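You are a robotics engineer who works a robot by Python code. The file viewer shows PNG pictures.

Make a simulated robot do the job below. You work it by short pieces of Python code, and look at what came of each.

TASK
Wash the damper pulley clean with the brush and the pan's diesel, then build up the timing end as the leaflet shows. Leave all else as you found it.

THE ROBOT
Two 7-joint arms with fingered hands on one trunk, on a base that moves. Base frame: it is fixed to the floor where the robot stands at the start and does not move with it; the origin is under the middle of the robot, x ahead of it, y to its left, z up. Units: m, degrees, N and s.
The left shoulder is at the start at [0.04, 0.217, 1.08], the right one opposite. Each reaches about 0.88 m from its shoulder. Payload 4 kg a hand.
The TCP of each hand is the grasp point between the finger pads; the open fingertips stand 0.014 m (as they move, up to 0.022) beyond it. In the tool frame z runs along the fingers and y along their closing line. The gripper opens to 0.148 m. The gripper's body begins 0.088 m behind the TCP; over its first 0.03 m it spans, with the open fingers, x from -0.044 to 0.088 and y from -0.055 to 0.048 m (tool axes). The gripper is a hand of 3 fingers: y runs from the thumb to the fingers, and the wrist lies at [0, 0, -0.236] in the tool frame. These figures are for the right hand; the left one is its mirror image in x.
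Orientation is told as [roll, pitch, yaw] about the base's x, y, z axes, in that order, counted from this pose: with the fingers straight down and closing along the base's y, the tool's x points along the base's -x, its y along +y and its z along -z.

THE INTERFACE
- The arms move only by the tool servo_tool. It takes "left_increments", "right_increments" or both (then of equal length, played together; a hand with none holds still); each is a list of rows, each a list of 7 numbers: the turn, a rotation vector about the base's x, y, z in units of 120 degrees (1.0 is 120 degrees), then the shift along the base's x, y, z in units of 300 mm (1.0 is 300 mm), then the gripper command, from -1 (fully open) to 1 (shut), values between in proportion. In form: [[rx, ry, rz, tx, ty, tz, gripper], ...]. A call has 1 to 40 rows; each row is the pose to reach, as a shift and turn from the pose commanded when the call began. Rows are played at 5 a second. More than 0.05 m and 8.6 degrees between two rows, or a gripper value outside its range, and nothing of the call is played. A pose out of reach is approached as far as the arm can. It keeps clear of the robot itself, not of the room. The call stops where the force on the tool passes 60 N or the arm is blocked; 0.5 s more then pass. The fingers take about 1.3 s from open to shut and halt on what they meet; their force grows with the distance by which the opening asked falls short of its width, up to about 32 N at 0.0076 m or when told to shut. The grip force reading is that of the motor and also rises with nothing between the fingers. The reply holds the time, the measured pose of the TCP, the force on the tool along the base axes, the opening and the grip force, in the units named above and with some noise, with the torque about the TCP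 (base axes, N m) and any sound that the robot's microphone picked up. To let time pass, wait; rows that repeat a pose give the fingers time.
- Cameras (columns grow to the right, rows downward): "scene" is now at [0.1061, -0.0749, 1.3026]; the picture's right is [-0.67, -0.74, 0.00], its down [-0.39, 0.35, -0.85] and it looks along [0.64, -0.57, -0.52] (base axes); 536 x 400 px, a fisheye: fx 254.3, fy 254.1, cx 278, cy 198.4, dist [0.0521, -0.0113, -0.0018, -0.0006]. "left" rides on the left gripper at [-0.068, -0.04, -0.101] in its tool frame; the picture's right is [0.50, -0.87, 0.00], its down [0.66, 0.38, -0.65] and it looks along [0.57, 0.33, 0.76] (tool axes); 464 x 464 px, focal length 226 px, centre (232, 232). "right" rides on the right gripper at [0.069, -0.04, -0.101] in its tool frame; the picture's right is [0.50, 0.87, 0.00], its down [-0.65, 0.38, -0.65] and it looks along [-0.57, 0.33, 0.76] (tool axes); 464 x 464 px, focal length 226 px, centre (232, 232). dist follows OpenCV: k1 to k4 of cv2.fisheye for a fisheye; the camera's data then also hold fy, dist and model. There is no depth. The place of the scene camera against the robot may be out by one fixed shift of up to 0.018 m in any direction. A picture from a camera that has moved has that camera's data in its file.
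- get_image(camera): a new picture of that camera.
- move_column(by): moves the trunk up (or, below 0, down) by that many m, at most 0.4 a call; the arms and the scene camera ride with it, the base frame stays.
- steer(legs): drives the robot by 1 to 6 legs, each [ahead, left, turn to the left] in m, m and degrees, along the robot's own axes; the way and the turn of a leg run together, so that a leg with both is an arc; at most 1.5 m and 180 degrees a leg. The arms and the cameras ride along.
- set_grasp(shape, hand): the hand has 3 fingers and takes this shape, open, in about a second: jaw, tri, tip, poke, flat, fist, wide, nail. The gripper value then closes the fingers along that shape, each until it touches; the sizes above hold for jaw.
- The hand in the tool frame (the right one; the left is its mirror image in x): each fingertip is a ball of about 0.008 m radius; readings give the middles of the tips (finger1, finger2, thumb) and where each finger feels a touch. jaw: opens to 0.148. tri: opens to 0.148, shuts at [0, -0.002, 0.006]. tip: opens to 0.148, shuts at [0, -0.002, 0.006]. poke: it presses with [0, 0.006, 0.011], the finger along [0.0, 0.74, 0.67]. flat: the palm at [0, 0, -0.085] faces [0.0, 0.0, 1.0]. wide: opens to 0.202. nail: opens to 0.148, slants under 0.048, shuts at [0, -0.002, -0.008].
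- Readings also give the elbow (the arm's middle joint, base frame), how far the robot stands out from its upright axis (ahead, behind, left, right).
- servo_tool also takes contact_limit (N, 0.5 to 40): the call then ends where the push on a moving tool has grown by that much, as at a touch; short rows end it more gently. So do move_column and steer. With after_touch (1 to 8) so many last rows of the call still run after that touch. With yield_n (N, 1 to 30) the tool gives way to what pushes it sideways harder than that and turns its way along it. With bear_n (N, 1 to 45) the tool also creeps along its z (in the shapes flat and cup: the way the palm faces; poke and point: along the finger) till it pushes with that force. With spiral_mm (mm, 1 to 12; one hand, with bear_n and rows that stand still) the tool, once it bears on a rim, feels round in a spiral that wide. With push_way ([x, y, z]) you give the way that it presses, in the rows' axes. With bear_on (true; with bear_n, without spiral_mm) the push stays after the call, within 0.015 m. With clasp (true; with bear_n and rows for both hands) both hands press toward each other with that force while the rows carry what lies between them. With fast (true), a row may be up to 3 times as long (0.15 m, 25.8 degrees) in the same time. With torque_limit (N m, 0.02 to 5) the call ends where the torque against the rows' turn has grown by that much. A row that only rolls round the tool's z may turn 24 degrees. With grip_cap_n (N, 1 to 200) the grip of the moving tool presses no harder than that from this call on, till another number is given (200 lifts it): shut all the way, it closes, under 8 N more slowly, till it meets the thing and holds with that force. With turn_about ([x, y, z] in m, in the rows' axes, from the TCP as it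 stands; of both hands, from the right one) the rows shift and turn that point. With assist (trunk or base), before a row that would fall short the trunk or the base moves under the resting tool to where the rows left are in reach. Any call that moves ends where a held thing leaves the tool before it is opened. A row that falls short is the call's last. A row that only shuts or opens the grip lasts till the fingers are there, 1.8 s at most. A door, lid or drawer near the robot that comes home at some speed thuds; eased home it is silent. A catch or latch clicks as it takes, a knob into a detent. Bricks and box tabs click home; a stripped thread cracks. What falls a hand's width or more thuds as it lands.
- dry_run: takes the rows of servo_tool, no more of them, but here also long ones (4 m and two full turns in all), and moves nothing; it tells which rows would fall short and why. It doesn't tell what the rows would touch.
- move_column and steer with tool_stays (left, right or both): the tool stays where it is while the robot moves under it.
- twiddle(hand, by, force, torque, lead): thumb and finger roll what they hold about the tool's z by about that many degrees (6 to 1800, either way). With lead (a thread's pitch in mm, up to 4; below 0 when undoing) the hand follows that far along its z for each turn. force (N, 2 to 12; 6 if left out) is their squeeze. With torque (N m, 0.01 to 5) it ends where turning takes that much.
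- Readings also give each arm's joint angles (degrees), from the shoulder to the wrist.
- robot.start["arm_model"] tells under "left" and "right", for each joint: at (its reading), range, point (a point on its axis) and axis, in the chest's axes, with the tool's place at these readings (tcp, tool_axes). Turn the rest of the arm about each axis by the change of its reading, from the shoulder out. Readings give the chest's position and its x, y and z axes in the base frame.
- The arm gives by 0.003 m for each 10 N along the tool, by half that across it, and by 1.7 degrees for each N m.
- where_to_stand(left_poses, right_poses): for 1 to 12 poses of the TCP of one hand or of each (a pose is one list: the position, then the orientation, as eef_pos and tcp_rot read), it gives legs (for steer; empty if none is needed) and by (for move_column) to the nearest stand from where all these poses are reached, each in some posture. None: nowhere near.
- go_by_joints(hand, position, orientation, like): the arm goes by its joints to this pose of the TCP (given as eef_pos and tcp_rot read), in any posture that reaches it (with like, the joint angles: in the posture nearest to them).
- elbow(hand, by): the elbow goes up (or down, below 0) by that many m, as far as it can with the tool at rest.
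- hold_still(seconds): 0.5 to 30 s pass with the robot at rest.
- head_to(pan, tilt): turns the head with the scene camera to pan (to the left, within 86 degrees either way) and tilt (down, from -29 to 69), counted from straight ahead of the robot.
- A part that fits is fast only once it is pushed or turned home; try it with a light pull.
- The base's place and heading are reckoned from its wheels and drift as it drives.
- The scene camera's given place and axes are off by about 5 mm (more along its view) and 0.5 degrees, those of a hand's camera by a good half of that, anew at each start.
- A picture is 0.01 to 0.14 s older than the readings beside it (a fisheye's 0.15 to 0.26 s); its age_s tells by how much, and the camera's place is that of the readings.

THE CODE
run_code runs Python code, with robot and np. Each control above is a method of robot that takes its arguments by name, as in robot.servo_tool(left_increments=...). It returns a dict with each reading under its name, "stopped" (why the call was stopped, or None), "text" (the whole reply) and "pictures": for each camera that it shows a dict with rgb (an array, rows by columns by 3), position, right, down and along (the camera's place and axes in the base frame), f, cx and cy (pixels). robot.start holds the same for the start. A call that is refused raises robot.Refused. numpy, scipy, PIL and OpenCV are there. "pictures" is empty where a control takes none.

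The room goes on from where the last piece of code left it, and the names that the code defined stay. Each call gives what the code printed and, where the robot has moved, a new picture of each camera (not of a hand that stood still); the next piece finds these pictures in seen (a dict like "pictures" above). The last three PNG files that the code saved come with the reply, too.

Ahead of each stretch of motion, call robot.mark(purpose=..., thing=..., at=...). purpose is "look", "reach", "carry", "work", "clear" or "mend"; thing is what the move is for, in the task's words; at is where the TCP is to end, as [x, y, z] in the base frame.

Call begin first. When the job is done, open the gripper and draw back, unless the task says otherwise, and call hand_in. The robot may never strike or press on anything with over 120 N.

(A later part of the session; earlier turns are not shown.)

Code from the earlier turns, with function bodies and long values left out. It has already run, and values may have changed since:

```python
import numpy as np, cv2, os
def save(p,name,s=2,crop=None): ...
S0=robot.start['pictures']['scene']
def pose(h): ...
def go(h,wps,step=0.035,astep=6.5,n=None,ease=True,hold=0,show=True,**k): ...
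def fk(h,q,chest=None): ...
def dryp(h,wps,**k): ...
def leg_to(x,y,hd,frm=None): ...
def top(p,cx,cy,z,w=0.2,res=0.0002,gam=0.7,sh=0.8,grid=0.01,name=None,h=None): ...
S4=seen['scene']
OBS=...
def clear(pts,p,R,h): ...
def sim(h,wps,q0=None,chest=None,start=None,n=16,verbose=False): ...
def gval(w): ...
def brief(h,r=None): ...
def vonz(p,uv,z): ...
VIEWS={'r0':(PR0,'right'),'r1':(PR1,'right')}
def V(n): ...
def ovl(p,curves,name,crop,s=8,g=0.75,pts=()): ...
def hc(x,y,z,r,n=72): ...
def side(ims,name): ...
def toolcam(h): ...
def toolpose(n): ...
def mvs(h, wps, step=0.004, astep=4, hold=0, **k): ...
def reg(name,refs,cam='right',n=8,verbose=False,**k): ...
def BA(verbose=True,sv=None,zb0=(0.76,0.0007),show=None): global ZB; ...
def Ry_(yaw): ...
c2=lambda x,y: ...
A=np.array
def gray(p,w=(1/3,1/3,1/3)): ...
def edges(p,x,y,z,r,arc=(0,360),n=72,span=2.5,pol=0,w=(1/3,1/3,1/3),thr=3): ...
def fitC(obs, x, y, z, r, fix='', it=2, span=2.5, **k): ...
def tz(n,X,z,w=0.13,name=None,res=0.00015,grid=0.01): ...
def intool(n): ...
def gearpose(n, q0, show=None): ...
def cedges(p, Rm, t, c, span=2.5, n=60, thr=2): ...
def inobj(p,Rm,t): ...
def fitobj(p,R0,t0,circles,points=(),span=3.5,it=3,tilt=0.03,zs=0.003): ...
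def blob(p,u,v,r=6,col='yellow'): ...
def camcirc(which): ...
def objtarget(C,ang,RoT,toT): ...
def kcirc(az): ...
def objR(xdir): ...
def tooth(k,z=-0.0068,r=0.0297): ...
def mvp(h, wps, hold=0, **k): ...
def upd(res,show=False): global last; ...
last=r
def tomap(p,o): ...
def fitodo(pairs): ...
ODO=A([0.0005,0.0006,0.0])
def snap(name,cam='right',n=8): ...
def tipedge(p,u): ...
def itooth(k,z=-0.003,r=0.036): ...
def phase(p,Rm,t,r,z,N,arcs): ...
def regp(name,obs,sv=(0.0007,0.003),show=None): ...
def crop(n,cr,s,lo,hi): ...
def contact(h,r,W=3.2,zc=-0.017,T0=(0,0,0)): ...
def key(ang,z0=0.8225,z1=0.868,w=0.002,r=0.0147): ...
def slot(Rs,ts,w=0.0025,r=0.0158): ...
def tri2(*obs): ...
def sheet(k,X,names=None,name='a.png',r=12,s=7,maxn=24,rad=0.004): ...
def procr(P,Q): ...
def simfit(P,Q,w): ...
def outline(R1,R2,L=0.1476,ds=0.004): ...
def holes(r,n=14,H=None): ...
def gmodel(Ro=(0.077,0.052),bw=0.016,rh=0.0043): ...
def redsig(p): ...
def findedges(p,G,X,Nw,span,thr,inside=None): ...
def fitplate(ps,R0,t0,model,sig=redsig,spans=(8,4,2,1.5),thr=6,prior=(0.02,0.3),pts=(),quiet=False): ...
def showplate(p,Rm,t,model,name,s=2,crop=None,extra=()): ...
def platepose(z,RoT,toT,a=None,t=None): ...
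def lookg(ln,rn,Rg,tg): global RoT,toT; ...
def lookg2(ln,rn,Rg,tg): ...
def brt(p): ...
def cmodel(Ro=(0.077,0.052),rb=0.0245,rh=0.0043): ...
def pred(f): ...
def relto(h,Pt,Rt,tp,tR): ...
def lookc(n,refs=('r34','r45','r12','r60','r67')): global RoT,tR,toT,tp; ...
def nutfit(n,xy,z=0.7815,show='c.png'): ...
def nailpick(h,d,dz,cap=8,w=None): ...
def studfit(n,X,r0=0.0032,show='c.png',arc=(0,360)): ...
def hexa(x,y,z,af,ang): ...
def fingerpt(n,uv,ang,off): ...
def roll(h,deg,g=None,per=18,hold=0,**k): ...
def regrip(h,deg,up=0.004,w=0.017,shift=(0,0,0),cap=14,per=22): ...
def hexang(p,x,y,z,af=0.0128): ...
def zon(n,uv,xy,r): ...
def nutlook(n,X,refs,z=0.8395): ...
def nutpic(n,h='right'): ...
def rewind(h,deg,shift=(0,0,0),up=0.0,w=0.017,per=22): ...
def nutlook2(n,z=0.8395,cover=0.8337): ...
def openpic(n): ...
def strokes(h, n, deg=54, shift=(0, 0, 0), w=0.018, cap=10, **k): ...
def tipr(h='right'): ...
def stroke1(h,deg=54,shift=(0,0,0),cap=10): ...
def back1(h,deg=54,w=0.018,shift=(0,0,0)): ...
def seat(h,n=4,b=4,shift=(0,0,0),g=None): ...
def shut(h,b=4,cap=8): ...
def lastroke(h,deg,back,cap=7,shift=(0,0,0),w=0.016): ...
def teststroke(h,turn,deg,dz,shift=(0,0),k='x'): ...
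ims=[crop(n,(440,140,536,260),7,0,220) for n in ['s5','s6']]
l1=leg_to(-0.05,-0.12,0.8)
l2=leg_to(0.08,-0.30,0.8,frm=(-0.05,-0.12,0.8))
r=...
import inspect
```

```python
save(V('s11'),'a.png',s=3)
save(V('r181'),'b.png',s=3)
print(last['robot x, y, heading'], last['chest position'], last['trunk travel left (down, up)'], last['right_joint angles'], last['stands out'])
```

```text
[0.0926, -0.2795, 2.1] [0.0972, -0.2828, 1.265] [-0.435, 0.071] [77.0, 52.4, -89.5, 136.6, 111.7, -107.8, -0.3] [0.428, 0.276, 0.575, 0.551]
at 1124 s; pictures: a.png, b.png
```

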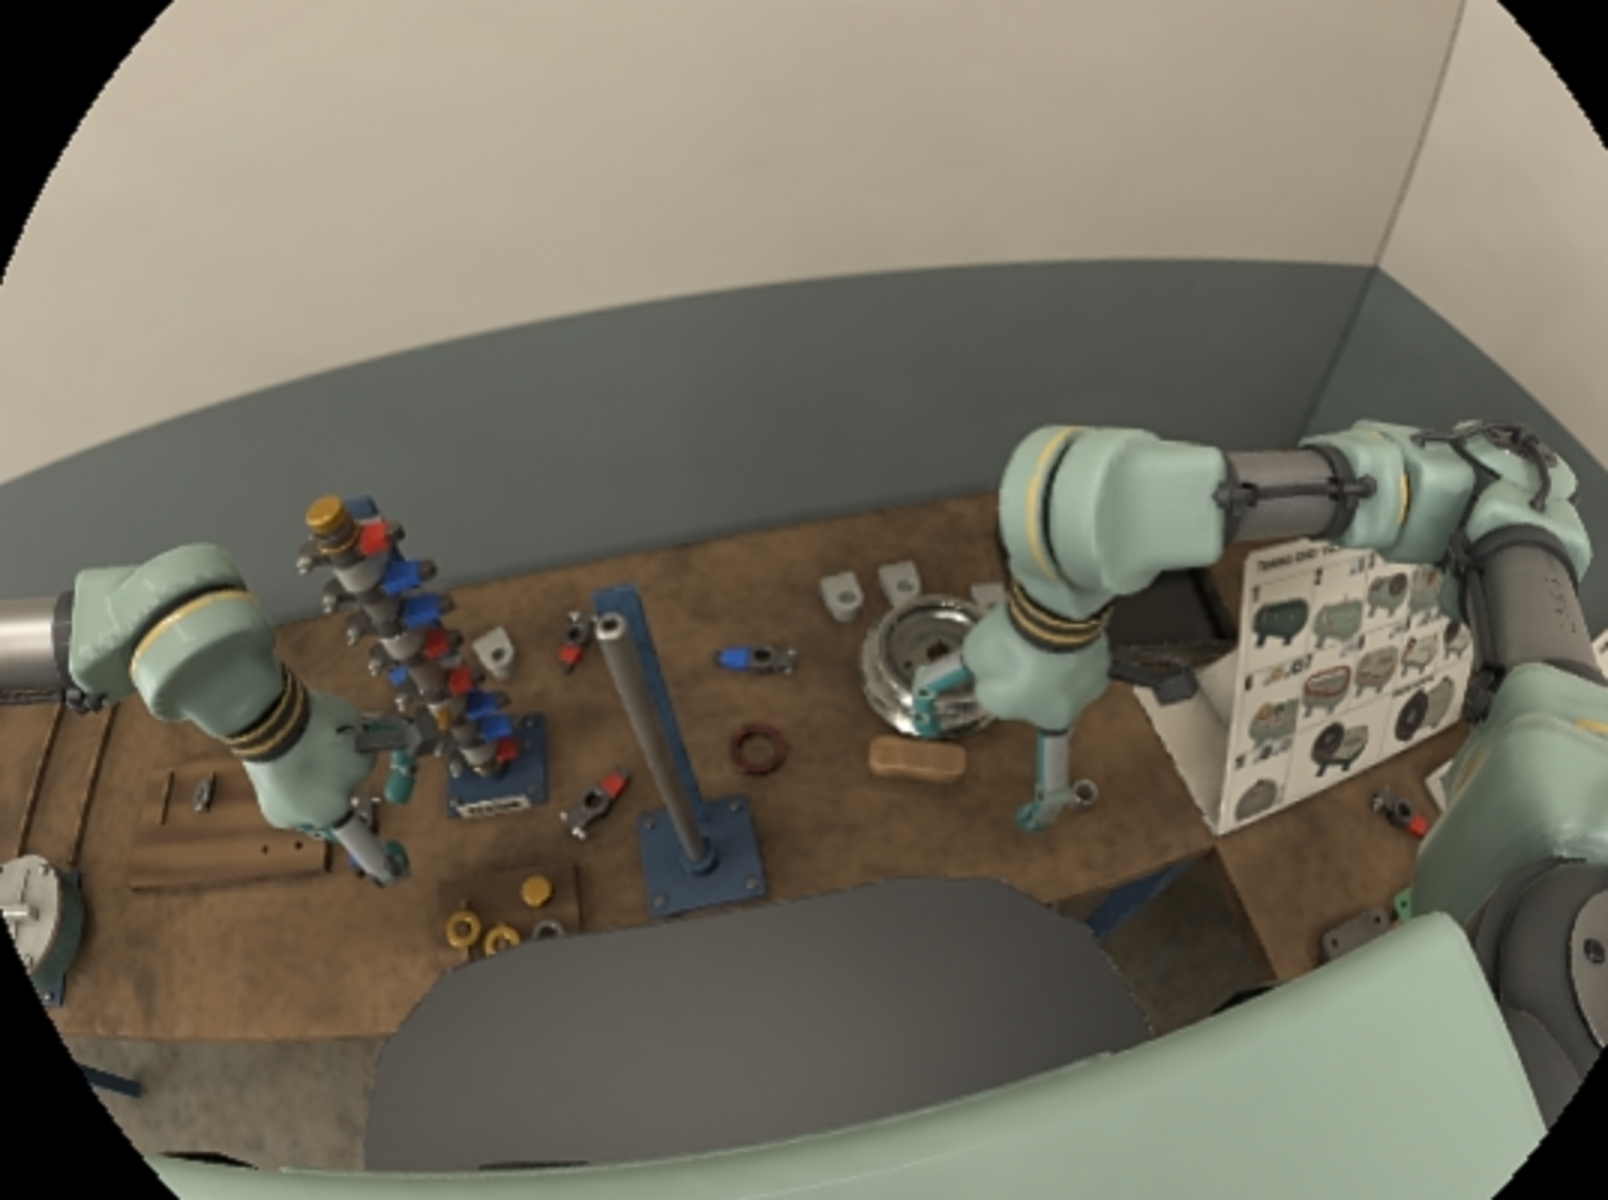

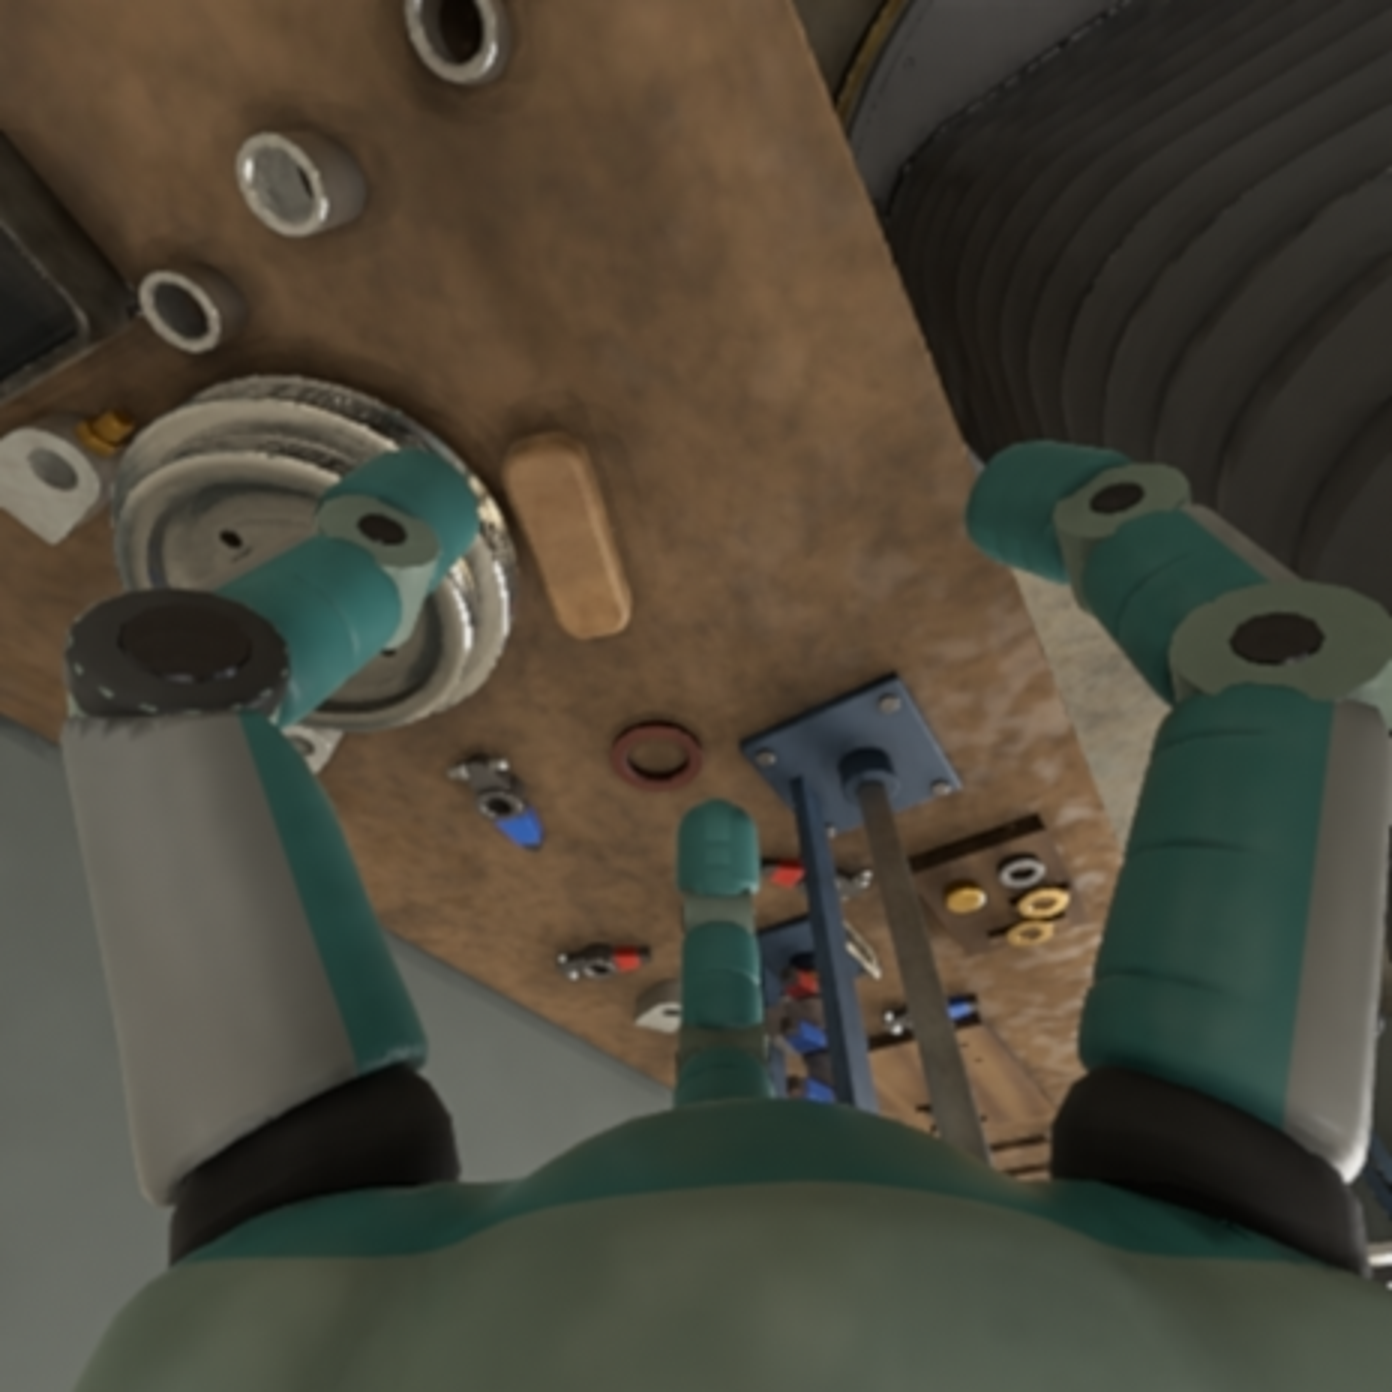

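```python
print(OBS if not callable(OBS) else '')
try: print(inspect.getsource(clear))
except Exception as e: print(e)
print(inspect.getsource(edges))
p=V('r181'); s=V('s11')
print('seal r',vonz(p,A([[657/3,757/3]]),0.768),'s',vonz(s,A([[759/3,748/3]]),0.768))
print('post base r',vonz(p,A([[868/3,770/3]]),0.785),'s',vonz(s,A([[702/3,858/3]]),0.785))
print('bar base r',vonz(p,A([[797/3,785/3]]),0.768),'s',vonz(s,A([[700/3,815/3]]),0.768))
a=top(p,0.584,-0.295,0.768,w=0.12,res=0.0002); b=top(s,0.584,-0.295,0.768,w=0.12,res=0.0002)
side([a,b],'a.png')
a=top(p,0.63,-0.51,0.83,w=0.24,res=0.0003); b=top(s,0.63,-0.51,0.83,w=0.24,res=0.0003)
side([a,b],'b.png')
```

```text
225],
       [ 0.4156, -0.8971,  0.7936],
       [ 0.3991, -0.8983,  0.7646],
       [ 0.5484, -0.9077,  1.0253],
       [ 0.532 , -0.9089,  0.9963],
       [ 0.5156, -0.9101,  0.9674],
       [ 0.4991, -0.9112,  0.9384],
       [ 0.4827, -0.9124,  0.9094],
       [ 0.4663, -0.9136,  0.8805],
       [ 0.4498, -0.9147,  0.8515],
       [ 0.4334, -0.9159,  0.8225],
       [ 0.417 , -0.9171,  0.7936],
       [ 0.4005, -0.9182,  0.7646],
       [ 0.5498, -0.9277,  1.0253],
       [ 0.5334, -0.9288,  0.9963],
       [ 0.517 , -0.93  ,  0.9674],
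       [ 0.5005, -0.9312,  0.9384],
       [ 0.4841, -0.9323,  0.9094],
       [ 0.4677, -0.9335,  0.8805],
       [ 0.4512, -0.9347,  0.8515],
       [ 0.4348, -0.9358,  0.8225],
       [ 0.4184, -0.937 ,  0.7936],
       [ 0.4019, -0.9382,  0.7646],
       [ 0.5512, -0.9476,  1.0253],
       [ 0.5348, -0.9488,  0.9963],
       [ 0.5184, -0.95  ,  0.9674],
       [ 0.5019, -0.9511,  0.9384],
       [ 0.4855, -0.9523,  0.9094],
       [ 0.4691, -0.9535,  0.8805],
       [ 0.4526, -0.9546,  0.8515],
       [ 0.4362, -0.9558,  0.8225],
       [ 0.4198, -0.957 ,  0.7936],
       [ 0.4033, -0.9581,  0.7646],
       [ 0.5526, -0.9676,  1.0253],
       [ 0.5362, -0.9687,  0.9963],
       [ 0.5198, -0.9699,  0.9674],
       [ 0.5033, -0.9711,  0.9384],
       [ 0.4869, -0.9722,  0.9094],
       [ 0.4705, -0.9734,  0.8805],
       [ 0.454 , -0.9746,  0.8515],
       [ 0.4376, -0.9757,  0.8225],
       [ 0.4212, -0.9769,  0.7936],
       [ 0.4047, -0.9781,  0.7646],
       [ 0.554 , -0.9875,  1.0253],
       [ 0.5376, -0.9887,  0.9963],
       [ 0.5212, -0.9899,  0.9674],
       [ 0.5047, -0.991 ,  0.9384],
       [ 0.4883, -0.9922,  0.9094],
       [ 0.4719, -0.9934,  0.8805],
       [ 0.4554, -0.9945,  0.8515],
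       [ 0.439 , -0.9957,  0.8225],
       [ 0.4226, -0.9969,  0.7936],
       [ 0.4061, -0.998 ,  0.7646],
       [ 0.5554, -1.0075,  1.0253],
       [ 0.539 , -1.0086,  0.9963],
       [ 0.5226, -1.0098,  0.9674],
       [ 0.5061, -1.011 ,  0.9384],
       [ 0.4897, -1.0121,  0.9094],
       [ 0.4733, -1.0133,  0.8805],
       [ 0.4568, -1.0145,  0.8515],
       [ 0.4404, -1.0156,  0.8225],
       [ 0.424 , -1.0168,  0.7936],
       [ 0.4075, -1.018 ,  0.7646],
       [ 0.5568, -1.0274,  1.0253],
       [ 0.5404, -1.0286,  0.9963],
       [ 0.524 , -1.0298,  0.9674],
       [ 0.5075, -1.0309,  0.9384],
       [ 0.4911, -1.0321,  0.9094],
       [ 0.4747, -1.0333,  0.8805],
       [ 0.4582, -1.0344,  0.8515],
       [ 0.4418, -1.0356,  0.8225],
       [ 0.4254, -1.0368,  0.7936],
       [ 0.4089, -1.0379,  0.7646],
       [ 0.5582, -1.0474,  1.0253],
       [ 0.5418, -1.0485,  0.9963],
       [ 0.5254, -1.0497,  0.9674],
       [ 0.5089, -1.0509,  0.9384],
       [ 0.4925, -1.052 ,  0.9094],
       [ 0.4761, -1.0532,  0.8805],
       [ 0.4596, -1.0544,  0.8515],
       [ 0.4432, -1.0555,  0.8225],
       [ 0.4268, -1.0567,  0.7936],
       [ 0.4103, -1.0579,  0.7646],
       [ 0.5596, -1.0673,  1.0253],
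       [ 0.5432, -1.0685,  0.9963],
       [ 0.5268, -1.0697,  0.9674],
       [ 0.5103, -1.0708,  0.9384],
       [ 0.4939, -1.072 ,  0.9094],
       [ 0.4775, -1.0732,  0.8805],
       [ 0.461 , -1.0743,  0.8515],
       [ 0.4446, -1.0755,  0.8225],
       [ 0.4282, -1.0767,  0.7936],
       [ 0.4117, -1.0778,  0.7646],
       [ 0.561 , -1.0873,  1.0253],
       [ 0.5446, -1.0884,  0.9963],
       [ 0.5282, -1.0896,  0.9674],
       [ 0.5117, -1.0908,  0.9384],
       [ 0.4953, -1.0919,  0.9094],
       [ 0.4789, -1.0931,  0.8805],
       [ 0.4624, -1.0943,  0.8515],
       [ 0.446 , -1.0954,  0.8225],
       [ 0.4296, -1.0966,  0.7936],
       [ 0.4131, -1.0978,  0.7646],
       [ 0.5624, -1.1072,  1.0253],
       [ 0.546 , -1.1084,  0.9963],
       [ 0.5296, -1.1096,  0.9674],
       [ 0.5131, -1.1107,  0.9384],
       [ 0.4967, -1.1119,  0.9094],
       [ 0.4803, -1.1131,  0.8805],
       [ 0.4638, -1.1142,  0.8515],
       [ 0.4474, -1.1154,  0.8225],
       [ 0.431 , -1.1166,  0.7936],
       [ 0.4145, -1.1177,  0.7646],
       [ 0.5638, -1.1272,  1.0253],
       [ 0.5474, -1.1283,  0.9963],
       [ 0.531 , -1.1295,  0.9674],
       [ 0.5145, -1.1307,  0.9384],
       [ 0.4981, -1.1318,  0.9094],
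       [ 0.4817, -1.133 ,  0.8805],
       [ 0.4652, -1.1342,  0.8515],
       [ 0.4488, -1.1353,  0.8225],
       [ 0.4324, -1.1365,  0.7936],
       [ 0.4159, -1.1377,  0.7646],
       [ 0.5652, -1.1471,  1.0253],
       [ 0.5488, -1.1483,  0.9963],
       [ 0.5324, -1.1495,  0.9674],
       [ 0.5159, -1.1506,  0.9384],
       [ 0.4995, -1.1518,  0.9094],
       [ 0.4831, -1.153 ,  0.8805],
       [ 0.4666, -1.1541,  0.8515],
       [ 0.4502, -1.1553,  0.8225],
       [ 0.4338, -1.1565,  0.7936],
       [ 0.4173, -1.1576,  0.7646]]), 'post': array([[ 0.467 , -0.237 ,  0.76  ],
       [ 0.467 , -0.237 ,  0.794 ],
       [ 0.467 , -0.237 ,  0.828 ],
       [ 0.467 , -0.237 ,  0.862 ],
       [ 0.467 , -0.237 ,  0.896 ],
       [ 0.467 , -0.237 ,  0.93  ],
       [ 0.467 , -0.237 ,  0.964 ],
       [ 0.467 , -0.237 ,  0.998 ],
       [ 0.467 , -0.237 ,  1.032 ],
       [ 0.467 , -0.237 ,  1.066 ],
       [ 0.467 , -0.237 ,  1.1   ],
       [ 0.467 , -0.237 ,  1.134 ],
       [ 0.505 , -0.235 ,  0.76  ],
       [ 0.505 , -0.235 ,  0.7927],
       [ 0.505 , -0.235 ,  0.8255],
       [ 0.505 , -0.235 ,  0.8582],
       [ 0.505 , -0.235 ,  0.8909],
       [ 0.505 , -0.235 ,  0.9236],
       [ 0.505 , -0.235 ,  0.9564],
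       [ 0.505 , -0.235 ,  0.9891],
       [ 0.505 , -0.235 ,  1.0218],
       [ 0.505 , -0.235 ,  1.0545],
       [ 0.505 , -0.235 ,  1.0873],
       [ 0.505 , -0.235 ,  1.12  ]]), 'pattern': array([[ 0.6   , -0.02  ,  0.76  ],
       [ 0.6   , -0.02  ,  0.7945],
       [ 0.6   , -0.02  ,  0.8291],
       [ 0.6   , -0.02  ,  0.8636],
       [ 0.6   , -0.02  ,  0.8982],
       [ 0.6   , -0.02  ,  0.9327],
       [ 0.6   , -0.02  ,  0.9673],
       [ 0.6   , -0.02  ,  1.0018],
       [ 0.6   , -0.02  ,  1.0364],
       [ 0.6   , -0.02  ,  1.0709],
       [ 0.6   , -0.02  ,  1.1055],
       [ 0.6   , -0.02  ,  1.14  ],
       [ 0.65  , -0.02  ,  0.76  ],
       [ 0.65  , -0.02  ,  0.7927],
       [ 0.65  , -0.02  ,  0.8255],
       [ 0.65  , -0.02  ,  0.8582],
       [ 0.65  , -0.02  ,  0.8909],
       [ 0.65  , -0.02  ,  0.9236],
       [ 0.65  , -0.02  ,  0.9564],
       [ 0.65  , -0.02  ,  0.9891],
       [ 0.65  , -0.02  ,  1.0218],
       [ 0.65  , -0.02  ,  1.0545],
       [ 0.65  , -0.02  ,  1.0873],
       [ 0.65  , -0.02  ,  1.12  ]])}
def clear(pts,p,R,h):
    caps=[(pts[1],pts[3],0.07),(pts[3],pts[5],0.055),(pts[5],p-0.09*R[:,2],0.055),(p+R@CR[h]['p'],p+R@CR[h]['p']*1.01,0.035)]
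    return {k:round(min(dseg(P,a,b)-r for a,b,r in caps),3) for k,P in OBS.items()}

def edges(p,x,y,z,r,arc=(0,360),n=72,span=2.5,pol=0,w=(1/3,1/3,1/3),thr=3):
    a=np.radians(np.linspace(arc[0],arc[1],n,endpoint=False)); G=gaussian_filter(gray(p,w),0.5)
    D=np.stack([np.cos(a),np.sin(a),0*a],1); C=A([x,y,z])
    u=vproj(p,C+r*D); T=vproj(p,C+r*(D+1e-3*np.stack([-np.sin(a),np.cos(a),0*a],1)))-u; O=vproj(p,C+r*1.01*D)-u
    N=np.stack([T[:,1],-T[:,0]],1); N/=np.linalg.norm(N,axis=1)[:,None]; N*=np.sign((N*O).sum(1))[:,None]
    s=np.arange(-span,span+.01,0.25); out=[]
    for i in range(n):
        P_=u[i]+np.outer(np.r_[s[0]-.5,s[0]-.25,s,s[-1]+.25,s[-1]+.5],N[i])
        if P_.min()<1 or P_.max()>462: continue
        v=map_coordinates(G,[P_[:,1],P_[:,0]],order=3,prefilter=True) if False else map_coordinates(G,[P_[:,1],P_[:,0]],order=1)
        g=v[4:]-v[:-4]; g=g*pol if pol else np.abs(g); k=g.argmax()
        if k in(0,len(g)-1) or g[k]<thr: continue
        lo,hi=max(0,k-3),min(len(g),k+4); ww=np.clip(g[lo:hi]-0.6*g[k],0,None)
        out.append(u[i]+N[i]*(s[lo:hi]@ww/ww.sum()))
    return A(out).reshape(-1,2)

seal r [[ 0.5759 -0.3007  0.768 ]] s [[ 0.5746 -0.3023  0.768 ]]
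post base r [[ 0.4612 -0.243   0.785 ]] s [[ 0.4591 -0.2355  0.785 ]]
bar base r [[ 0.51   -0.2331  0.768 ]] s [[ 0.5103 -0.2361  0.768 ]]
at 1124 s; pictures: a.png, b.png
```

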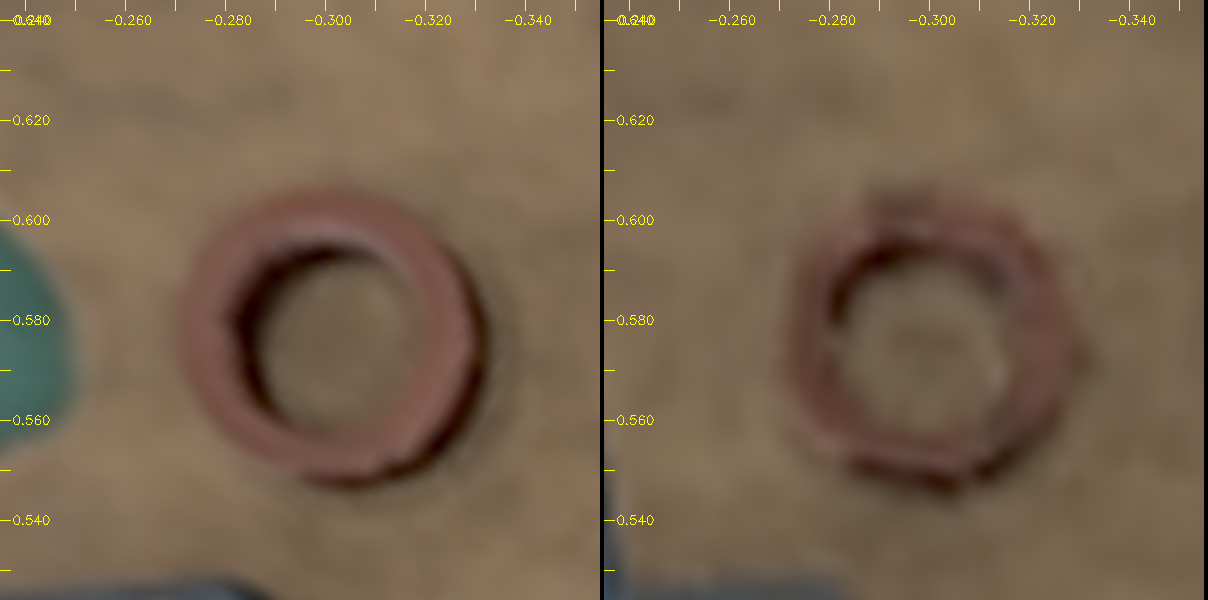

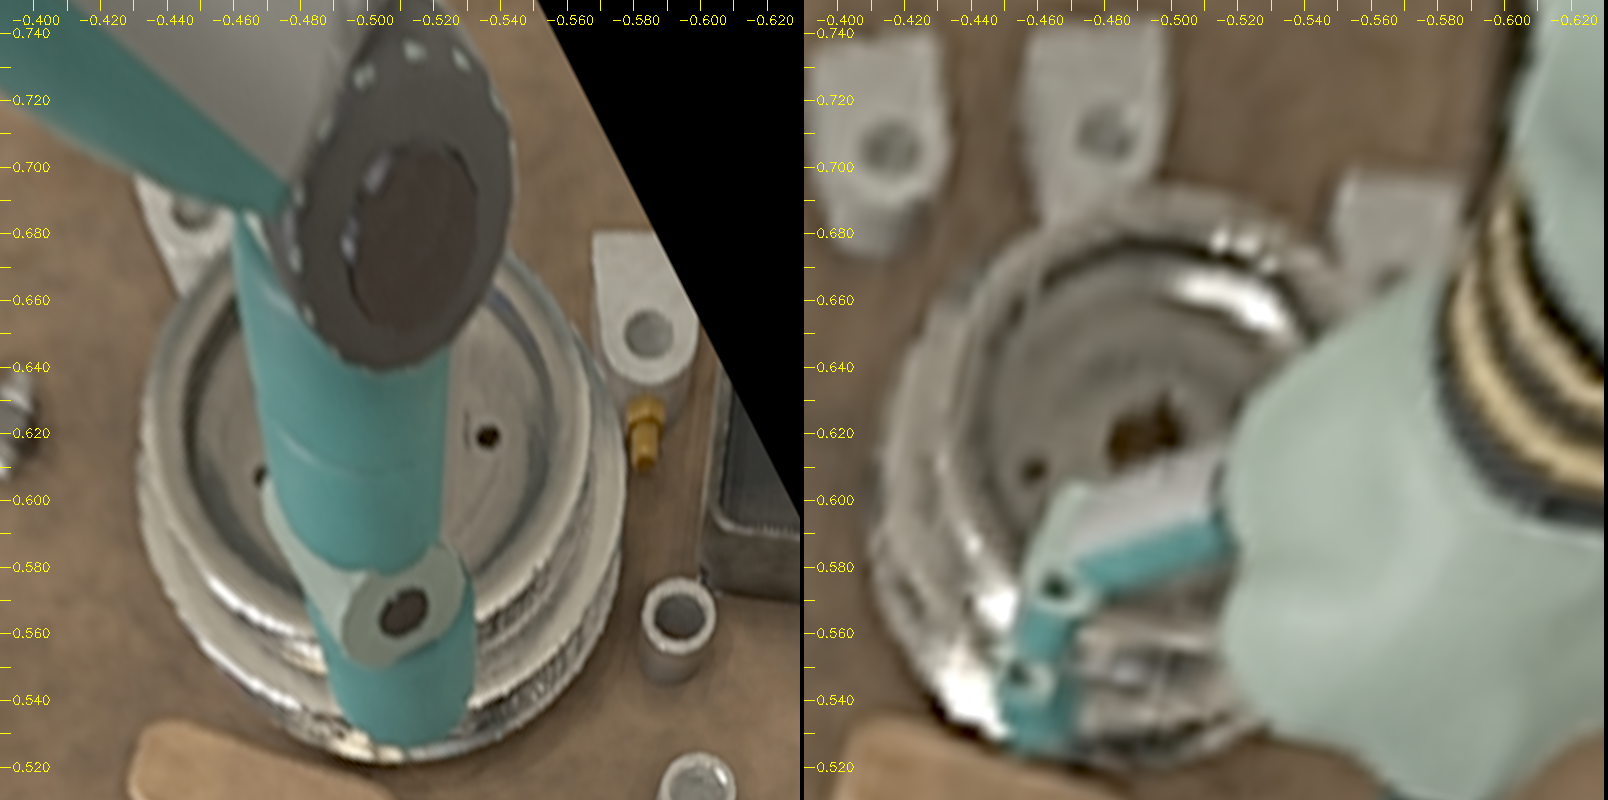

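```python
s=V('s11'); print(s['position'])
p0,R0=pose('right')
q=A(last['right_joint angles'])
out=fk('right',q)
print([np.round(o,3) for o in out])
w=p0-0.236*R0[:,2]
cur=[hc(w[0],w[1],w[2],0.05),hc(w[0],w[1],w[2]-0.06,0.04),hc(p0[0],p0[1],p0[2]+0.11,0.05)]
im=ovl(s,cur,'a.png',(300,120,500,300),s=7,pts=[w,p0,A(last['right_elbow'])])
for hh in (0.77,0.9,1.0,1.12): pass
cur=[A([[0.51,-0.235,z] for z in (0.77,0.9,1.0,1.06,1.12)]),A([[0.46,-0.237,z] for z in (0.77,0.9,1.0,1.06,1.134)])]
im=ovl(s,cur,'b.png',(170,170,290,320),s=8)
```

```text
[ 0.198  -0.3069  1.4512]
[array([ 0.438, -0.483,  0.964]), array([[-0.857, -0.515,  0.004],
       [-0.515,  0.857,  0.002],
       [-0.004, -0.   , -1.   ]]), array([[ 0.138, -0.426,  1.266],
       [ 0.14 , -0.496,  1.266],
       [ 0.208, -0.58 ,  1.251],
       [ 0.39 , -0.759,  1.212],
       [ 0.425, -0.672,  1.204],
       [ 0.437, -0.483,  1.2  ],
       [ 0.438, -0.483,  1.145]])]
at 1124 s; pictures: a.png, b.png
```

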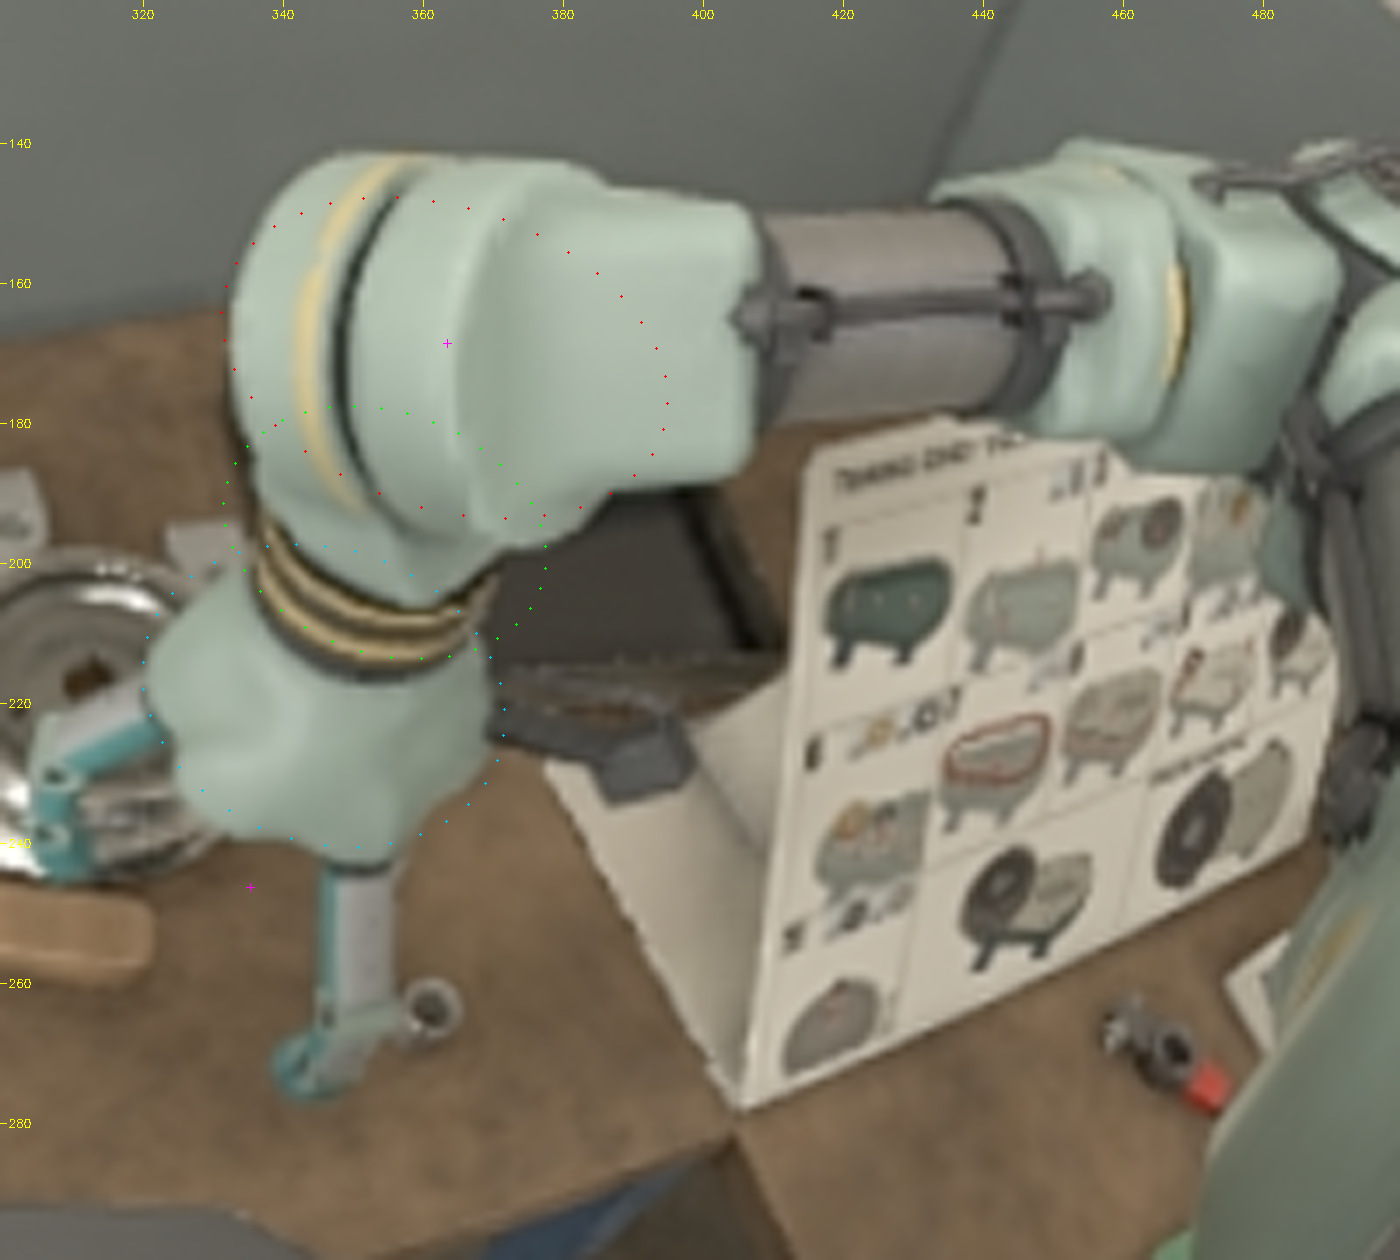

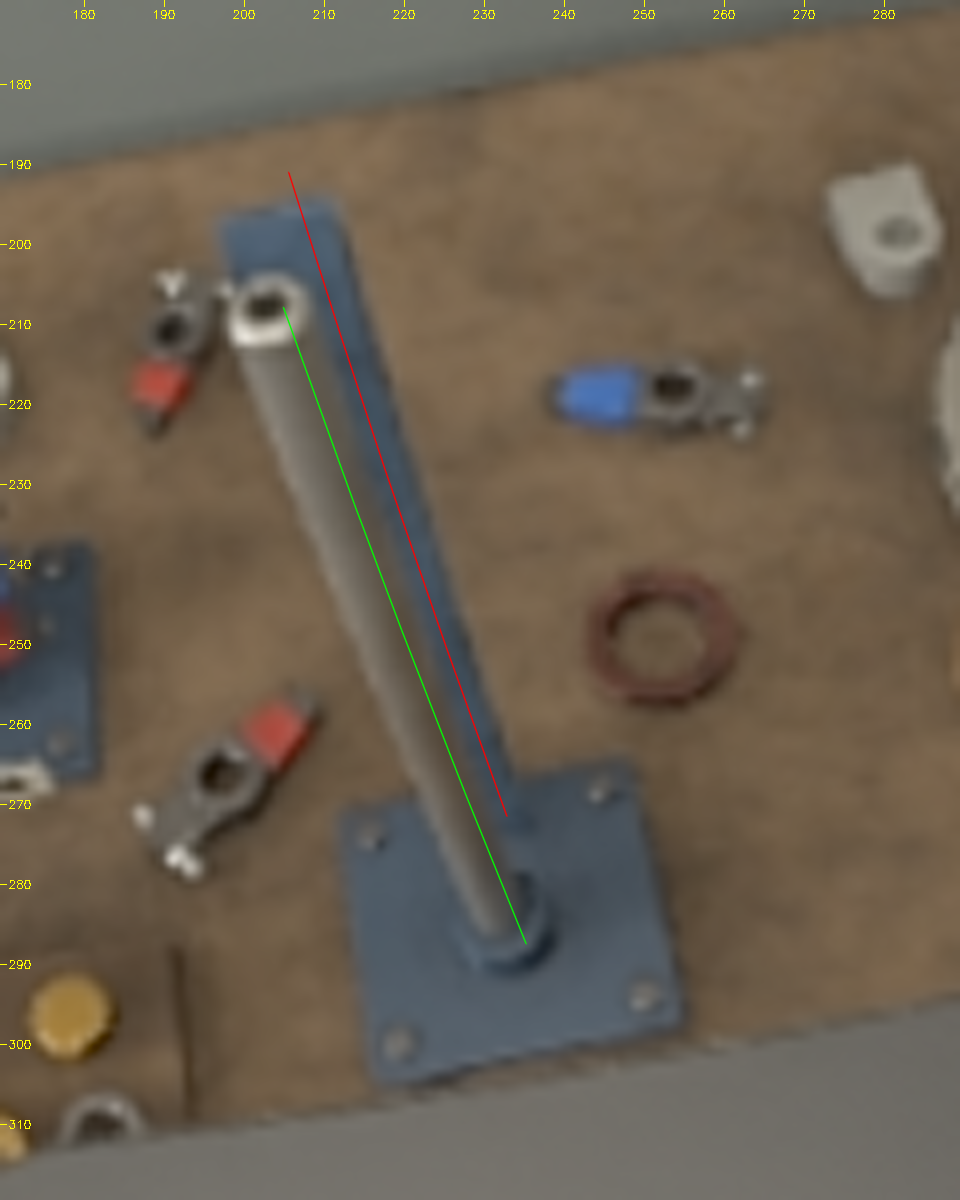

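```python
OBS['post']=np.vstack([np.linspace([0.462,-0.236,0.76],[0.462,-0.236,1.134],12),np.linspace([0.512,-0.246,0.76],[0.512,-0.246,1.12],12)])
wps=[(A([0.53,-0.385,0.90]),(0,0,42),gval(0.08)),(A([0.578,-0.302,0.825]),(0,0,46),gval(0.068))]
sim('right',wps)
print(dryp('right',wps))
```

```text
right end q [  63.   15.  -86.   84.   95. -101.  -34.] el [ 0.463 -0.553  1.103] short 0.0 {'leaflet': 0.101, 'post': 0.032, 'pattern': 0.228}
every row is in reach
every row is in reach
right fingertips at the last pose, as now bent (base frame): [[0.522, -0.318, 0.819], [0.591, -0.246, 0.819], [0.619, -0.343, 0.819]]
at 1124 s; pictures: scene
```

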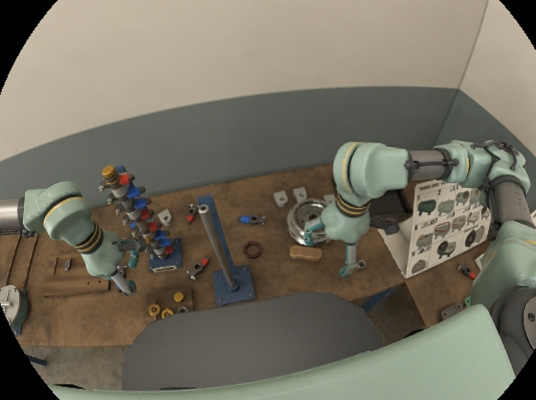

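```python
robot.mark(purpose='reach',thing='oil seal',at=[0.578,-0.300,0.775])
r=go('right',wps,step=0.03,show=False); brief('right')
snap('r182'); snap('s12','scene')
save(V('r182'),'a.png',s=3)
a=top(V('r182'),0.578,-0.300,0.768,w=0.09,res=0.0001,name='b.png')
```

```text
t 1127.1 stop: None | right [0.5762, -0.3019, 0.8268] [-0.2, 0.0, 46.0] F [0.0, -0.3, 0.7] T [-0.01, 0.01, 0.01] w 0.0684 gf 0.0
   tips [[0.0358, 0.0215, 0.0031], [-0.0356, 0.0213, 0.004], [0.0011, -0.0408, 0.0043]] right no touch
at 1127 s; pictures: scene, right, a.png, b.png
```

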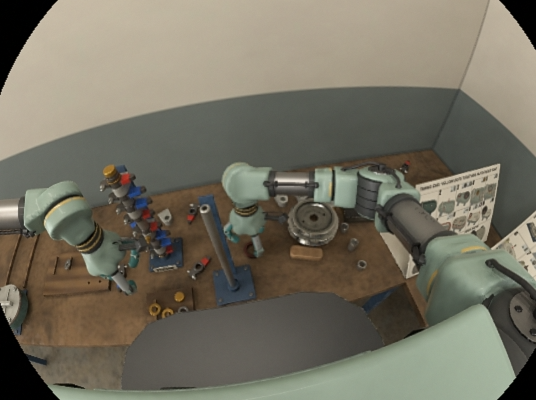

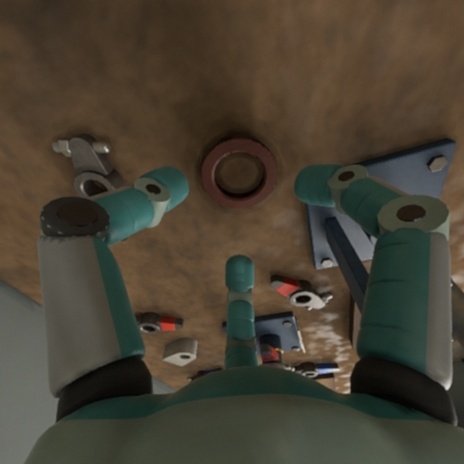

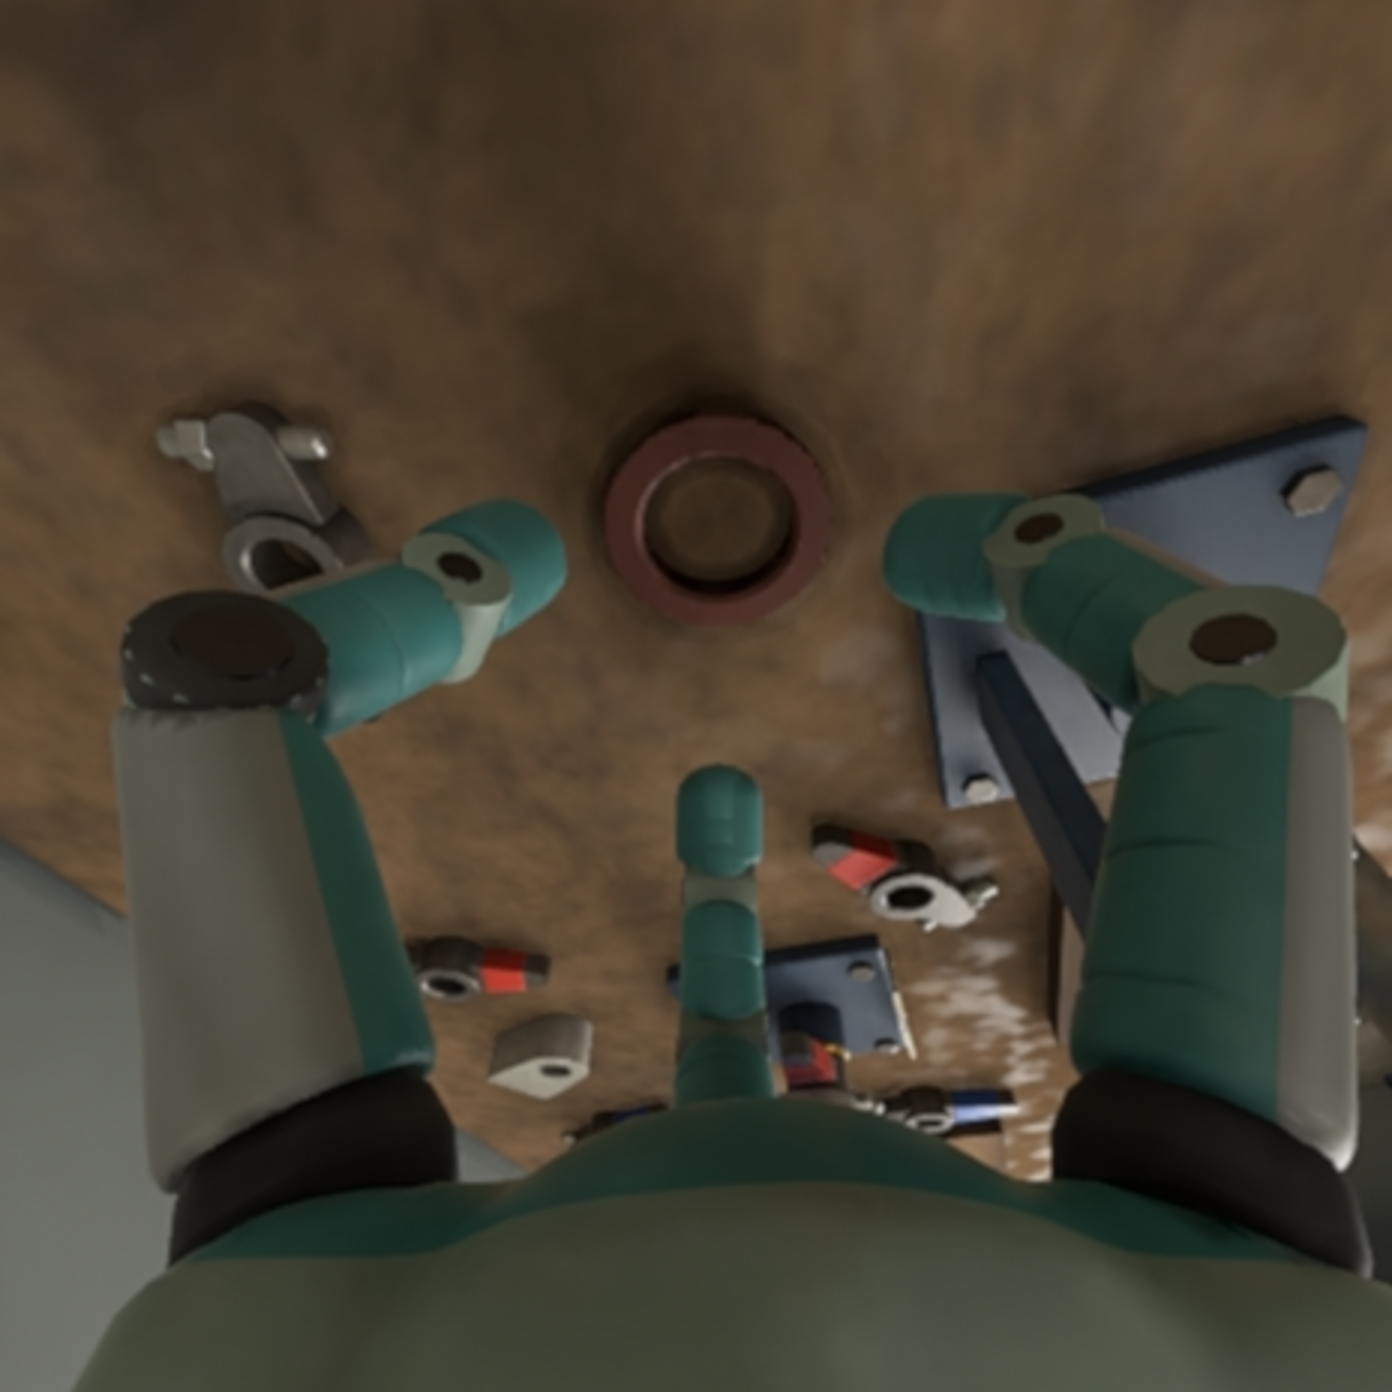

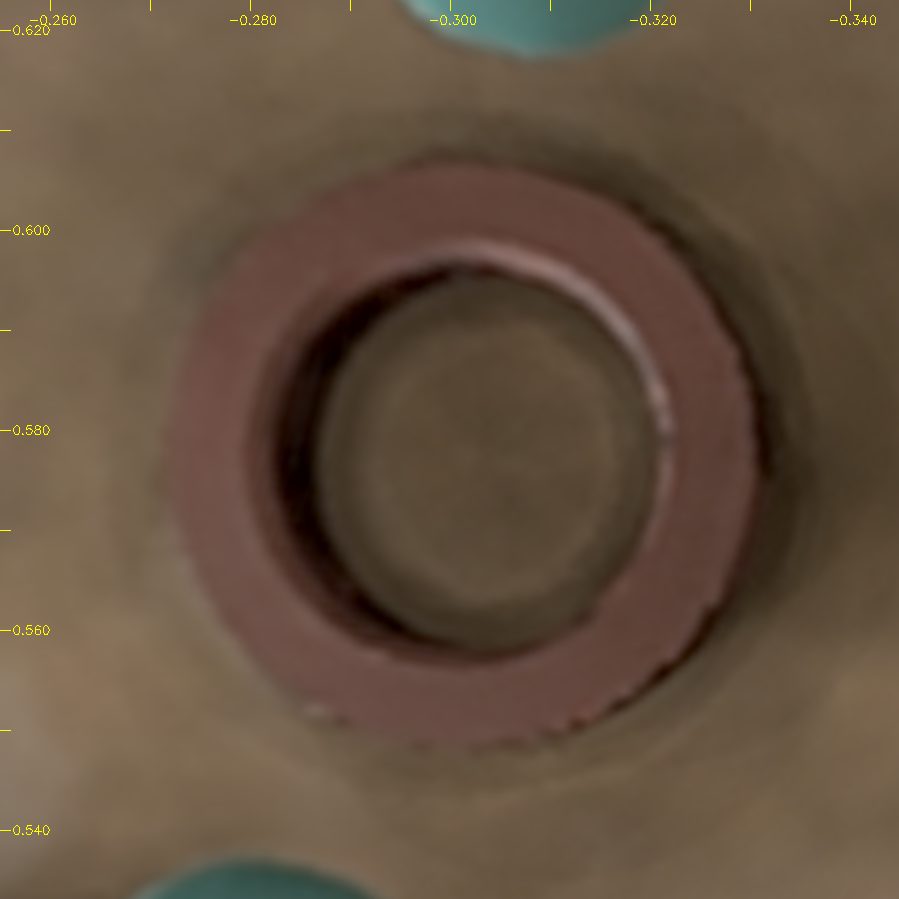

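```python
p1,p2=V('r181'),V('r182')
red=(1,-1.2,0.2)
print('outer far',fitC([(p2,(-10,170))],0.578,-0.301,0.770,0.029,fix='z',w=red,thr=1))
print('outer all',fitC([(p2,(0,360)),(p1,(0,360))],0.578,-0.301,0.770,0.029,w=red,thr=1))
for z in (0.768,0.770,0.772,0.774):
    print(z,fitC([(p2,(0,360))],0.578,-0.301,z,0.029,fix='z',w=red,thr=1),fitC([(p1,(0,360))],0.578,-0.301,z,0.029,fix='z',w=red,thr=1))
print('inner bottom far',fitC([(p2,(20,140))],0.578,-0.301,0.760,0.0197,fix='zr'))
a=crop('r182',(195,130,285,215),10,10,140); b=crop('r181',(195,230,245,275),18,10,160)
side([a,b],'a.png')
a=top(V('s12'),0.62,-0.50,0.83,w=0.24,res=0.0003,name='b.png')
```

```text
outer far (array([ 0.5775, -0.3018,  0.77  ,  0.0288]), [72], 0.13)
outer all (array([ 0.5774, -0.3015,  0.769 ,  0.0292]), [71, 72], 0.26)
0.768 (array([ 0.5776, -0.3011,  0.768 ,  0.0293]), [71], 0.15) (array([ 0.5774, -0.3   ,  0.768 ,  0.0291]), [72], 0.5)
0.77 (array([ 0.5774, -0.3021,  0.77  ,  0.0289]), [71], 0.14) (array([ 0.5763, -0.302 ,  0.77  ,  0.029 ]), [72], 0.44)
0.772 (array([ 0.5772, -0.3031,  0.772 ,  0.0286]), [69], 0.13) (array([ 0.5751, -0.3036,  0.772 ,  0.0288]), [72], 0.45)
0.774 (array([ 0.577 , -0.3041,  0.774 ,  0.0282]), [72], 0.17) (array([ 0.5738, -0.3051,  0.774 ,  0.0286]), [72], 0.51)
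inner bottom far (array([ 0.5775, -0.3017,  0.76  ,  0.0197]), [72], 0.09)
at 1127 s; pictures: a.png, b.png
```

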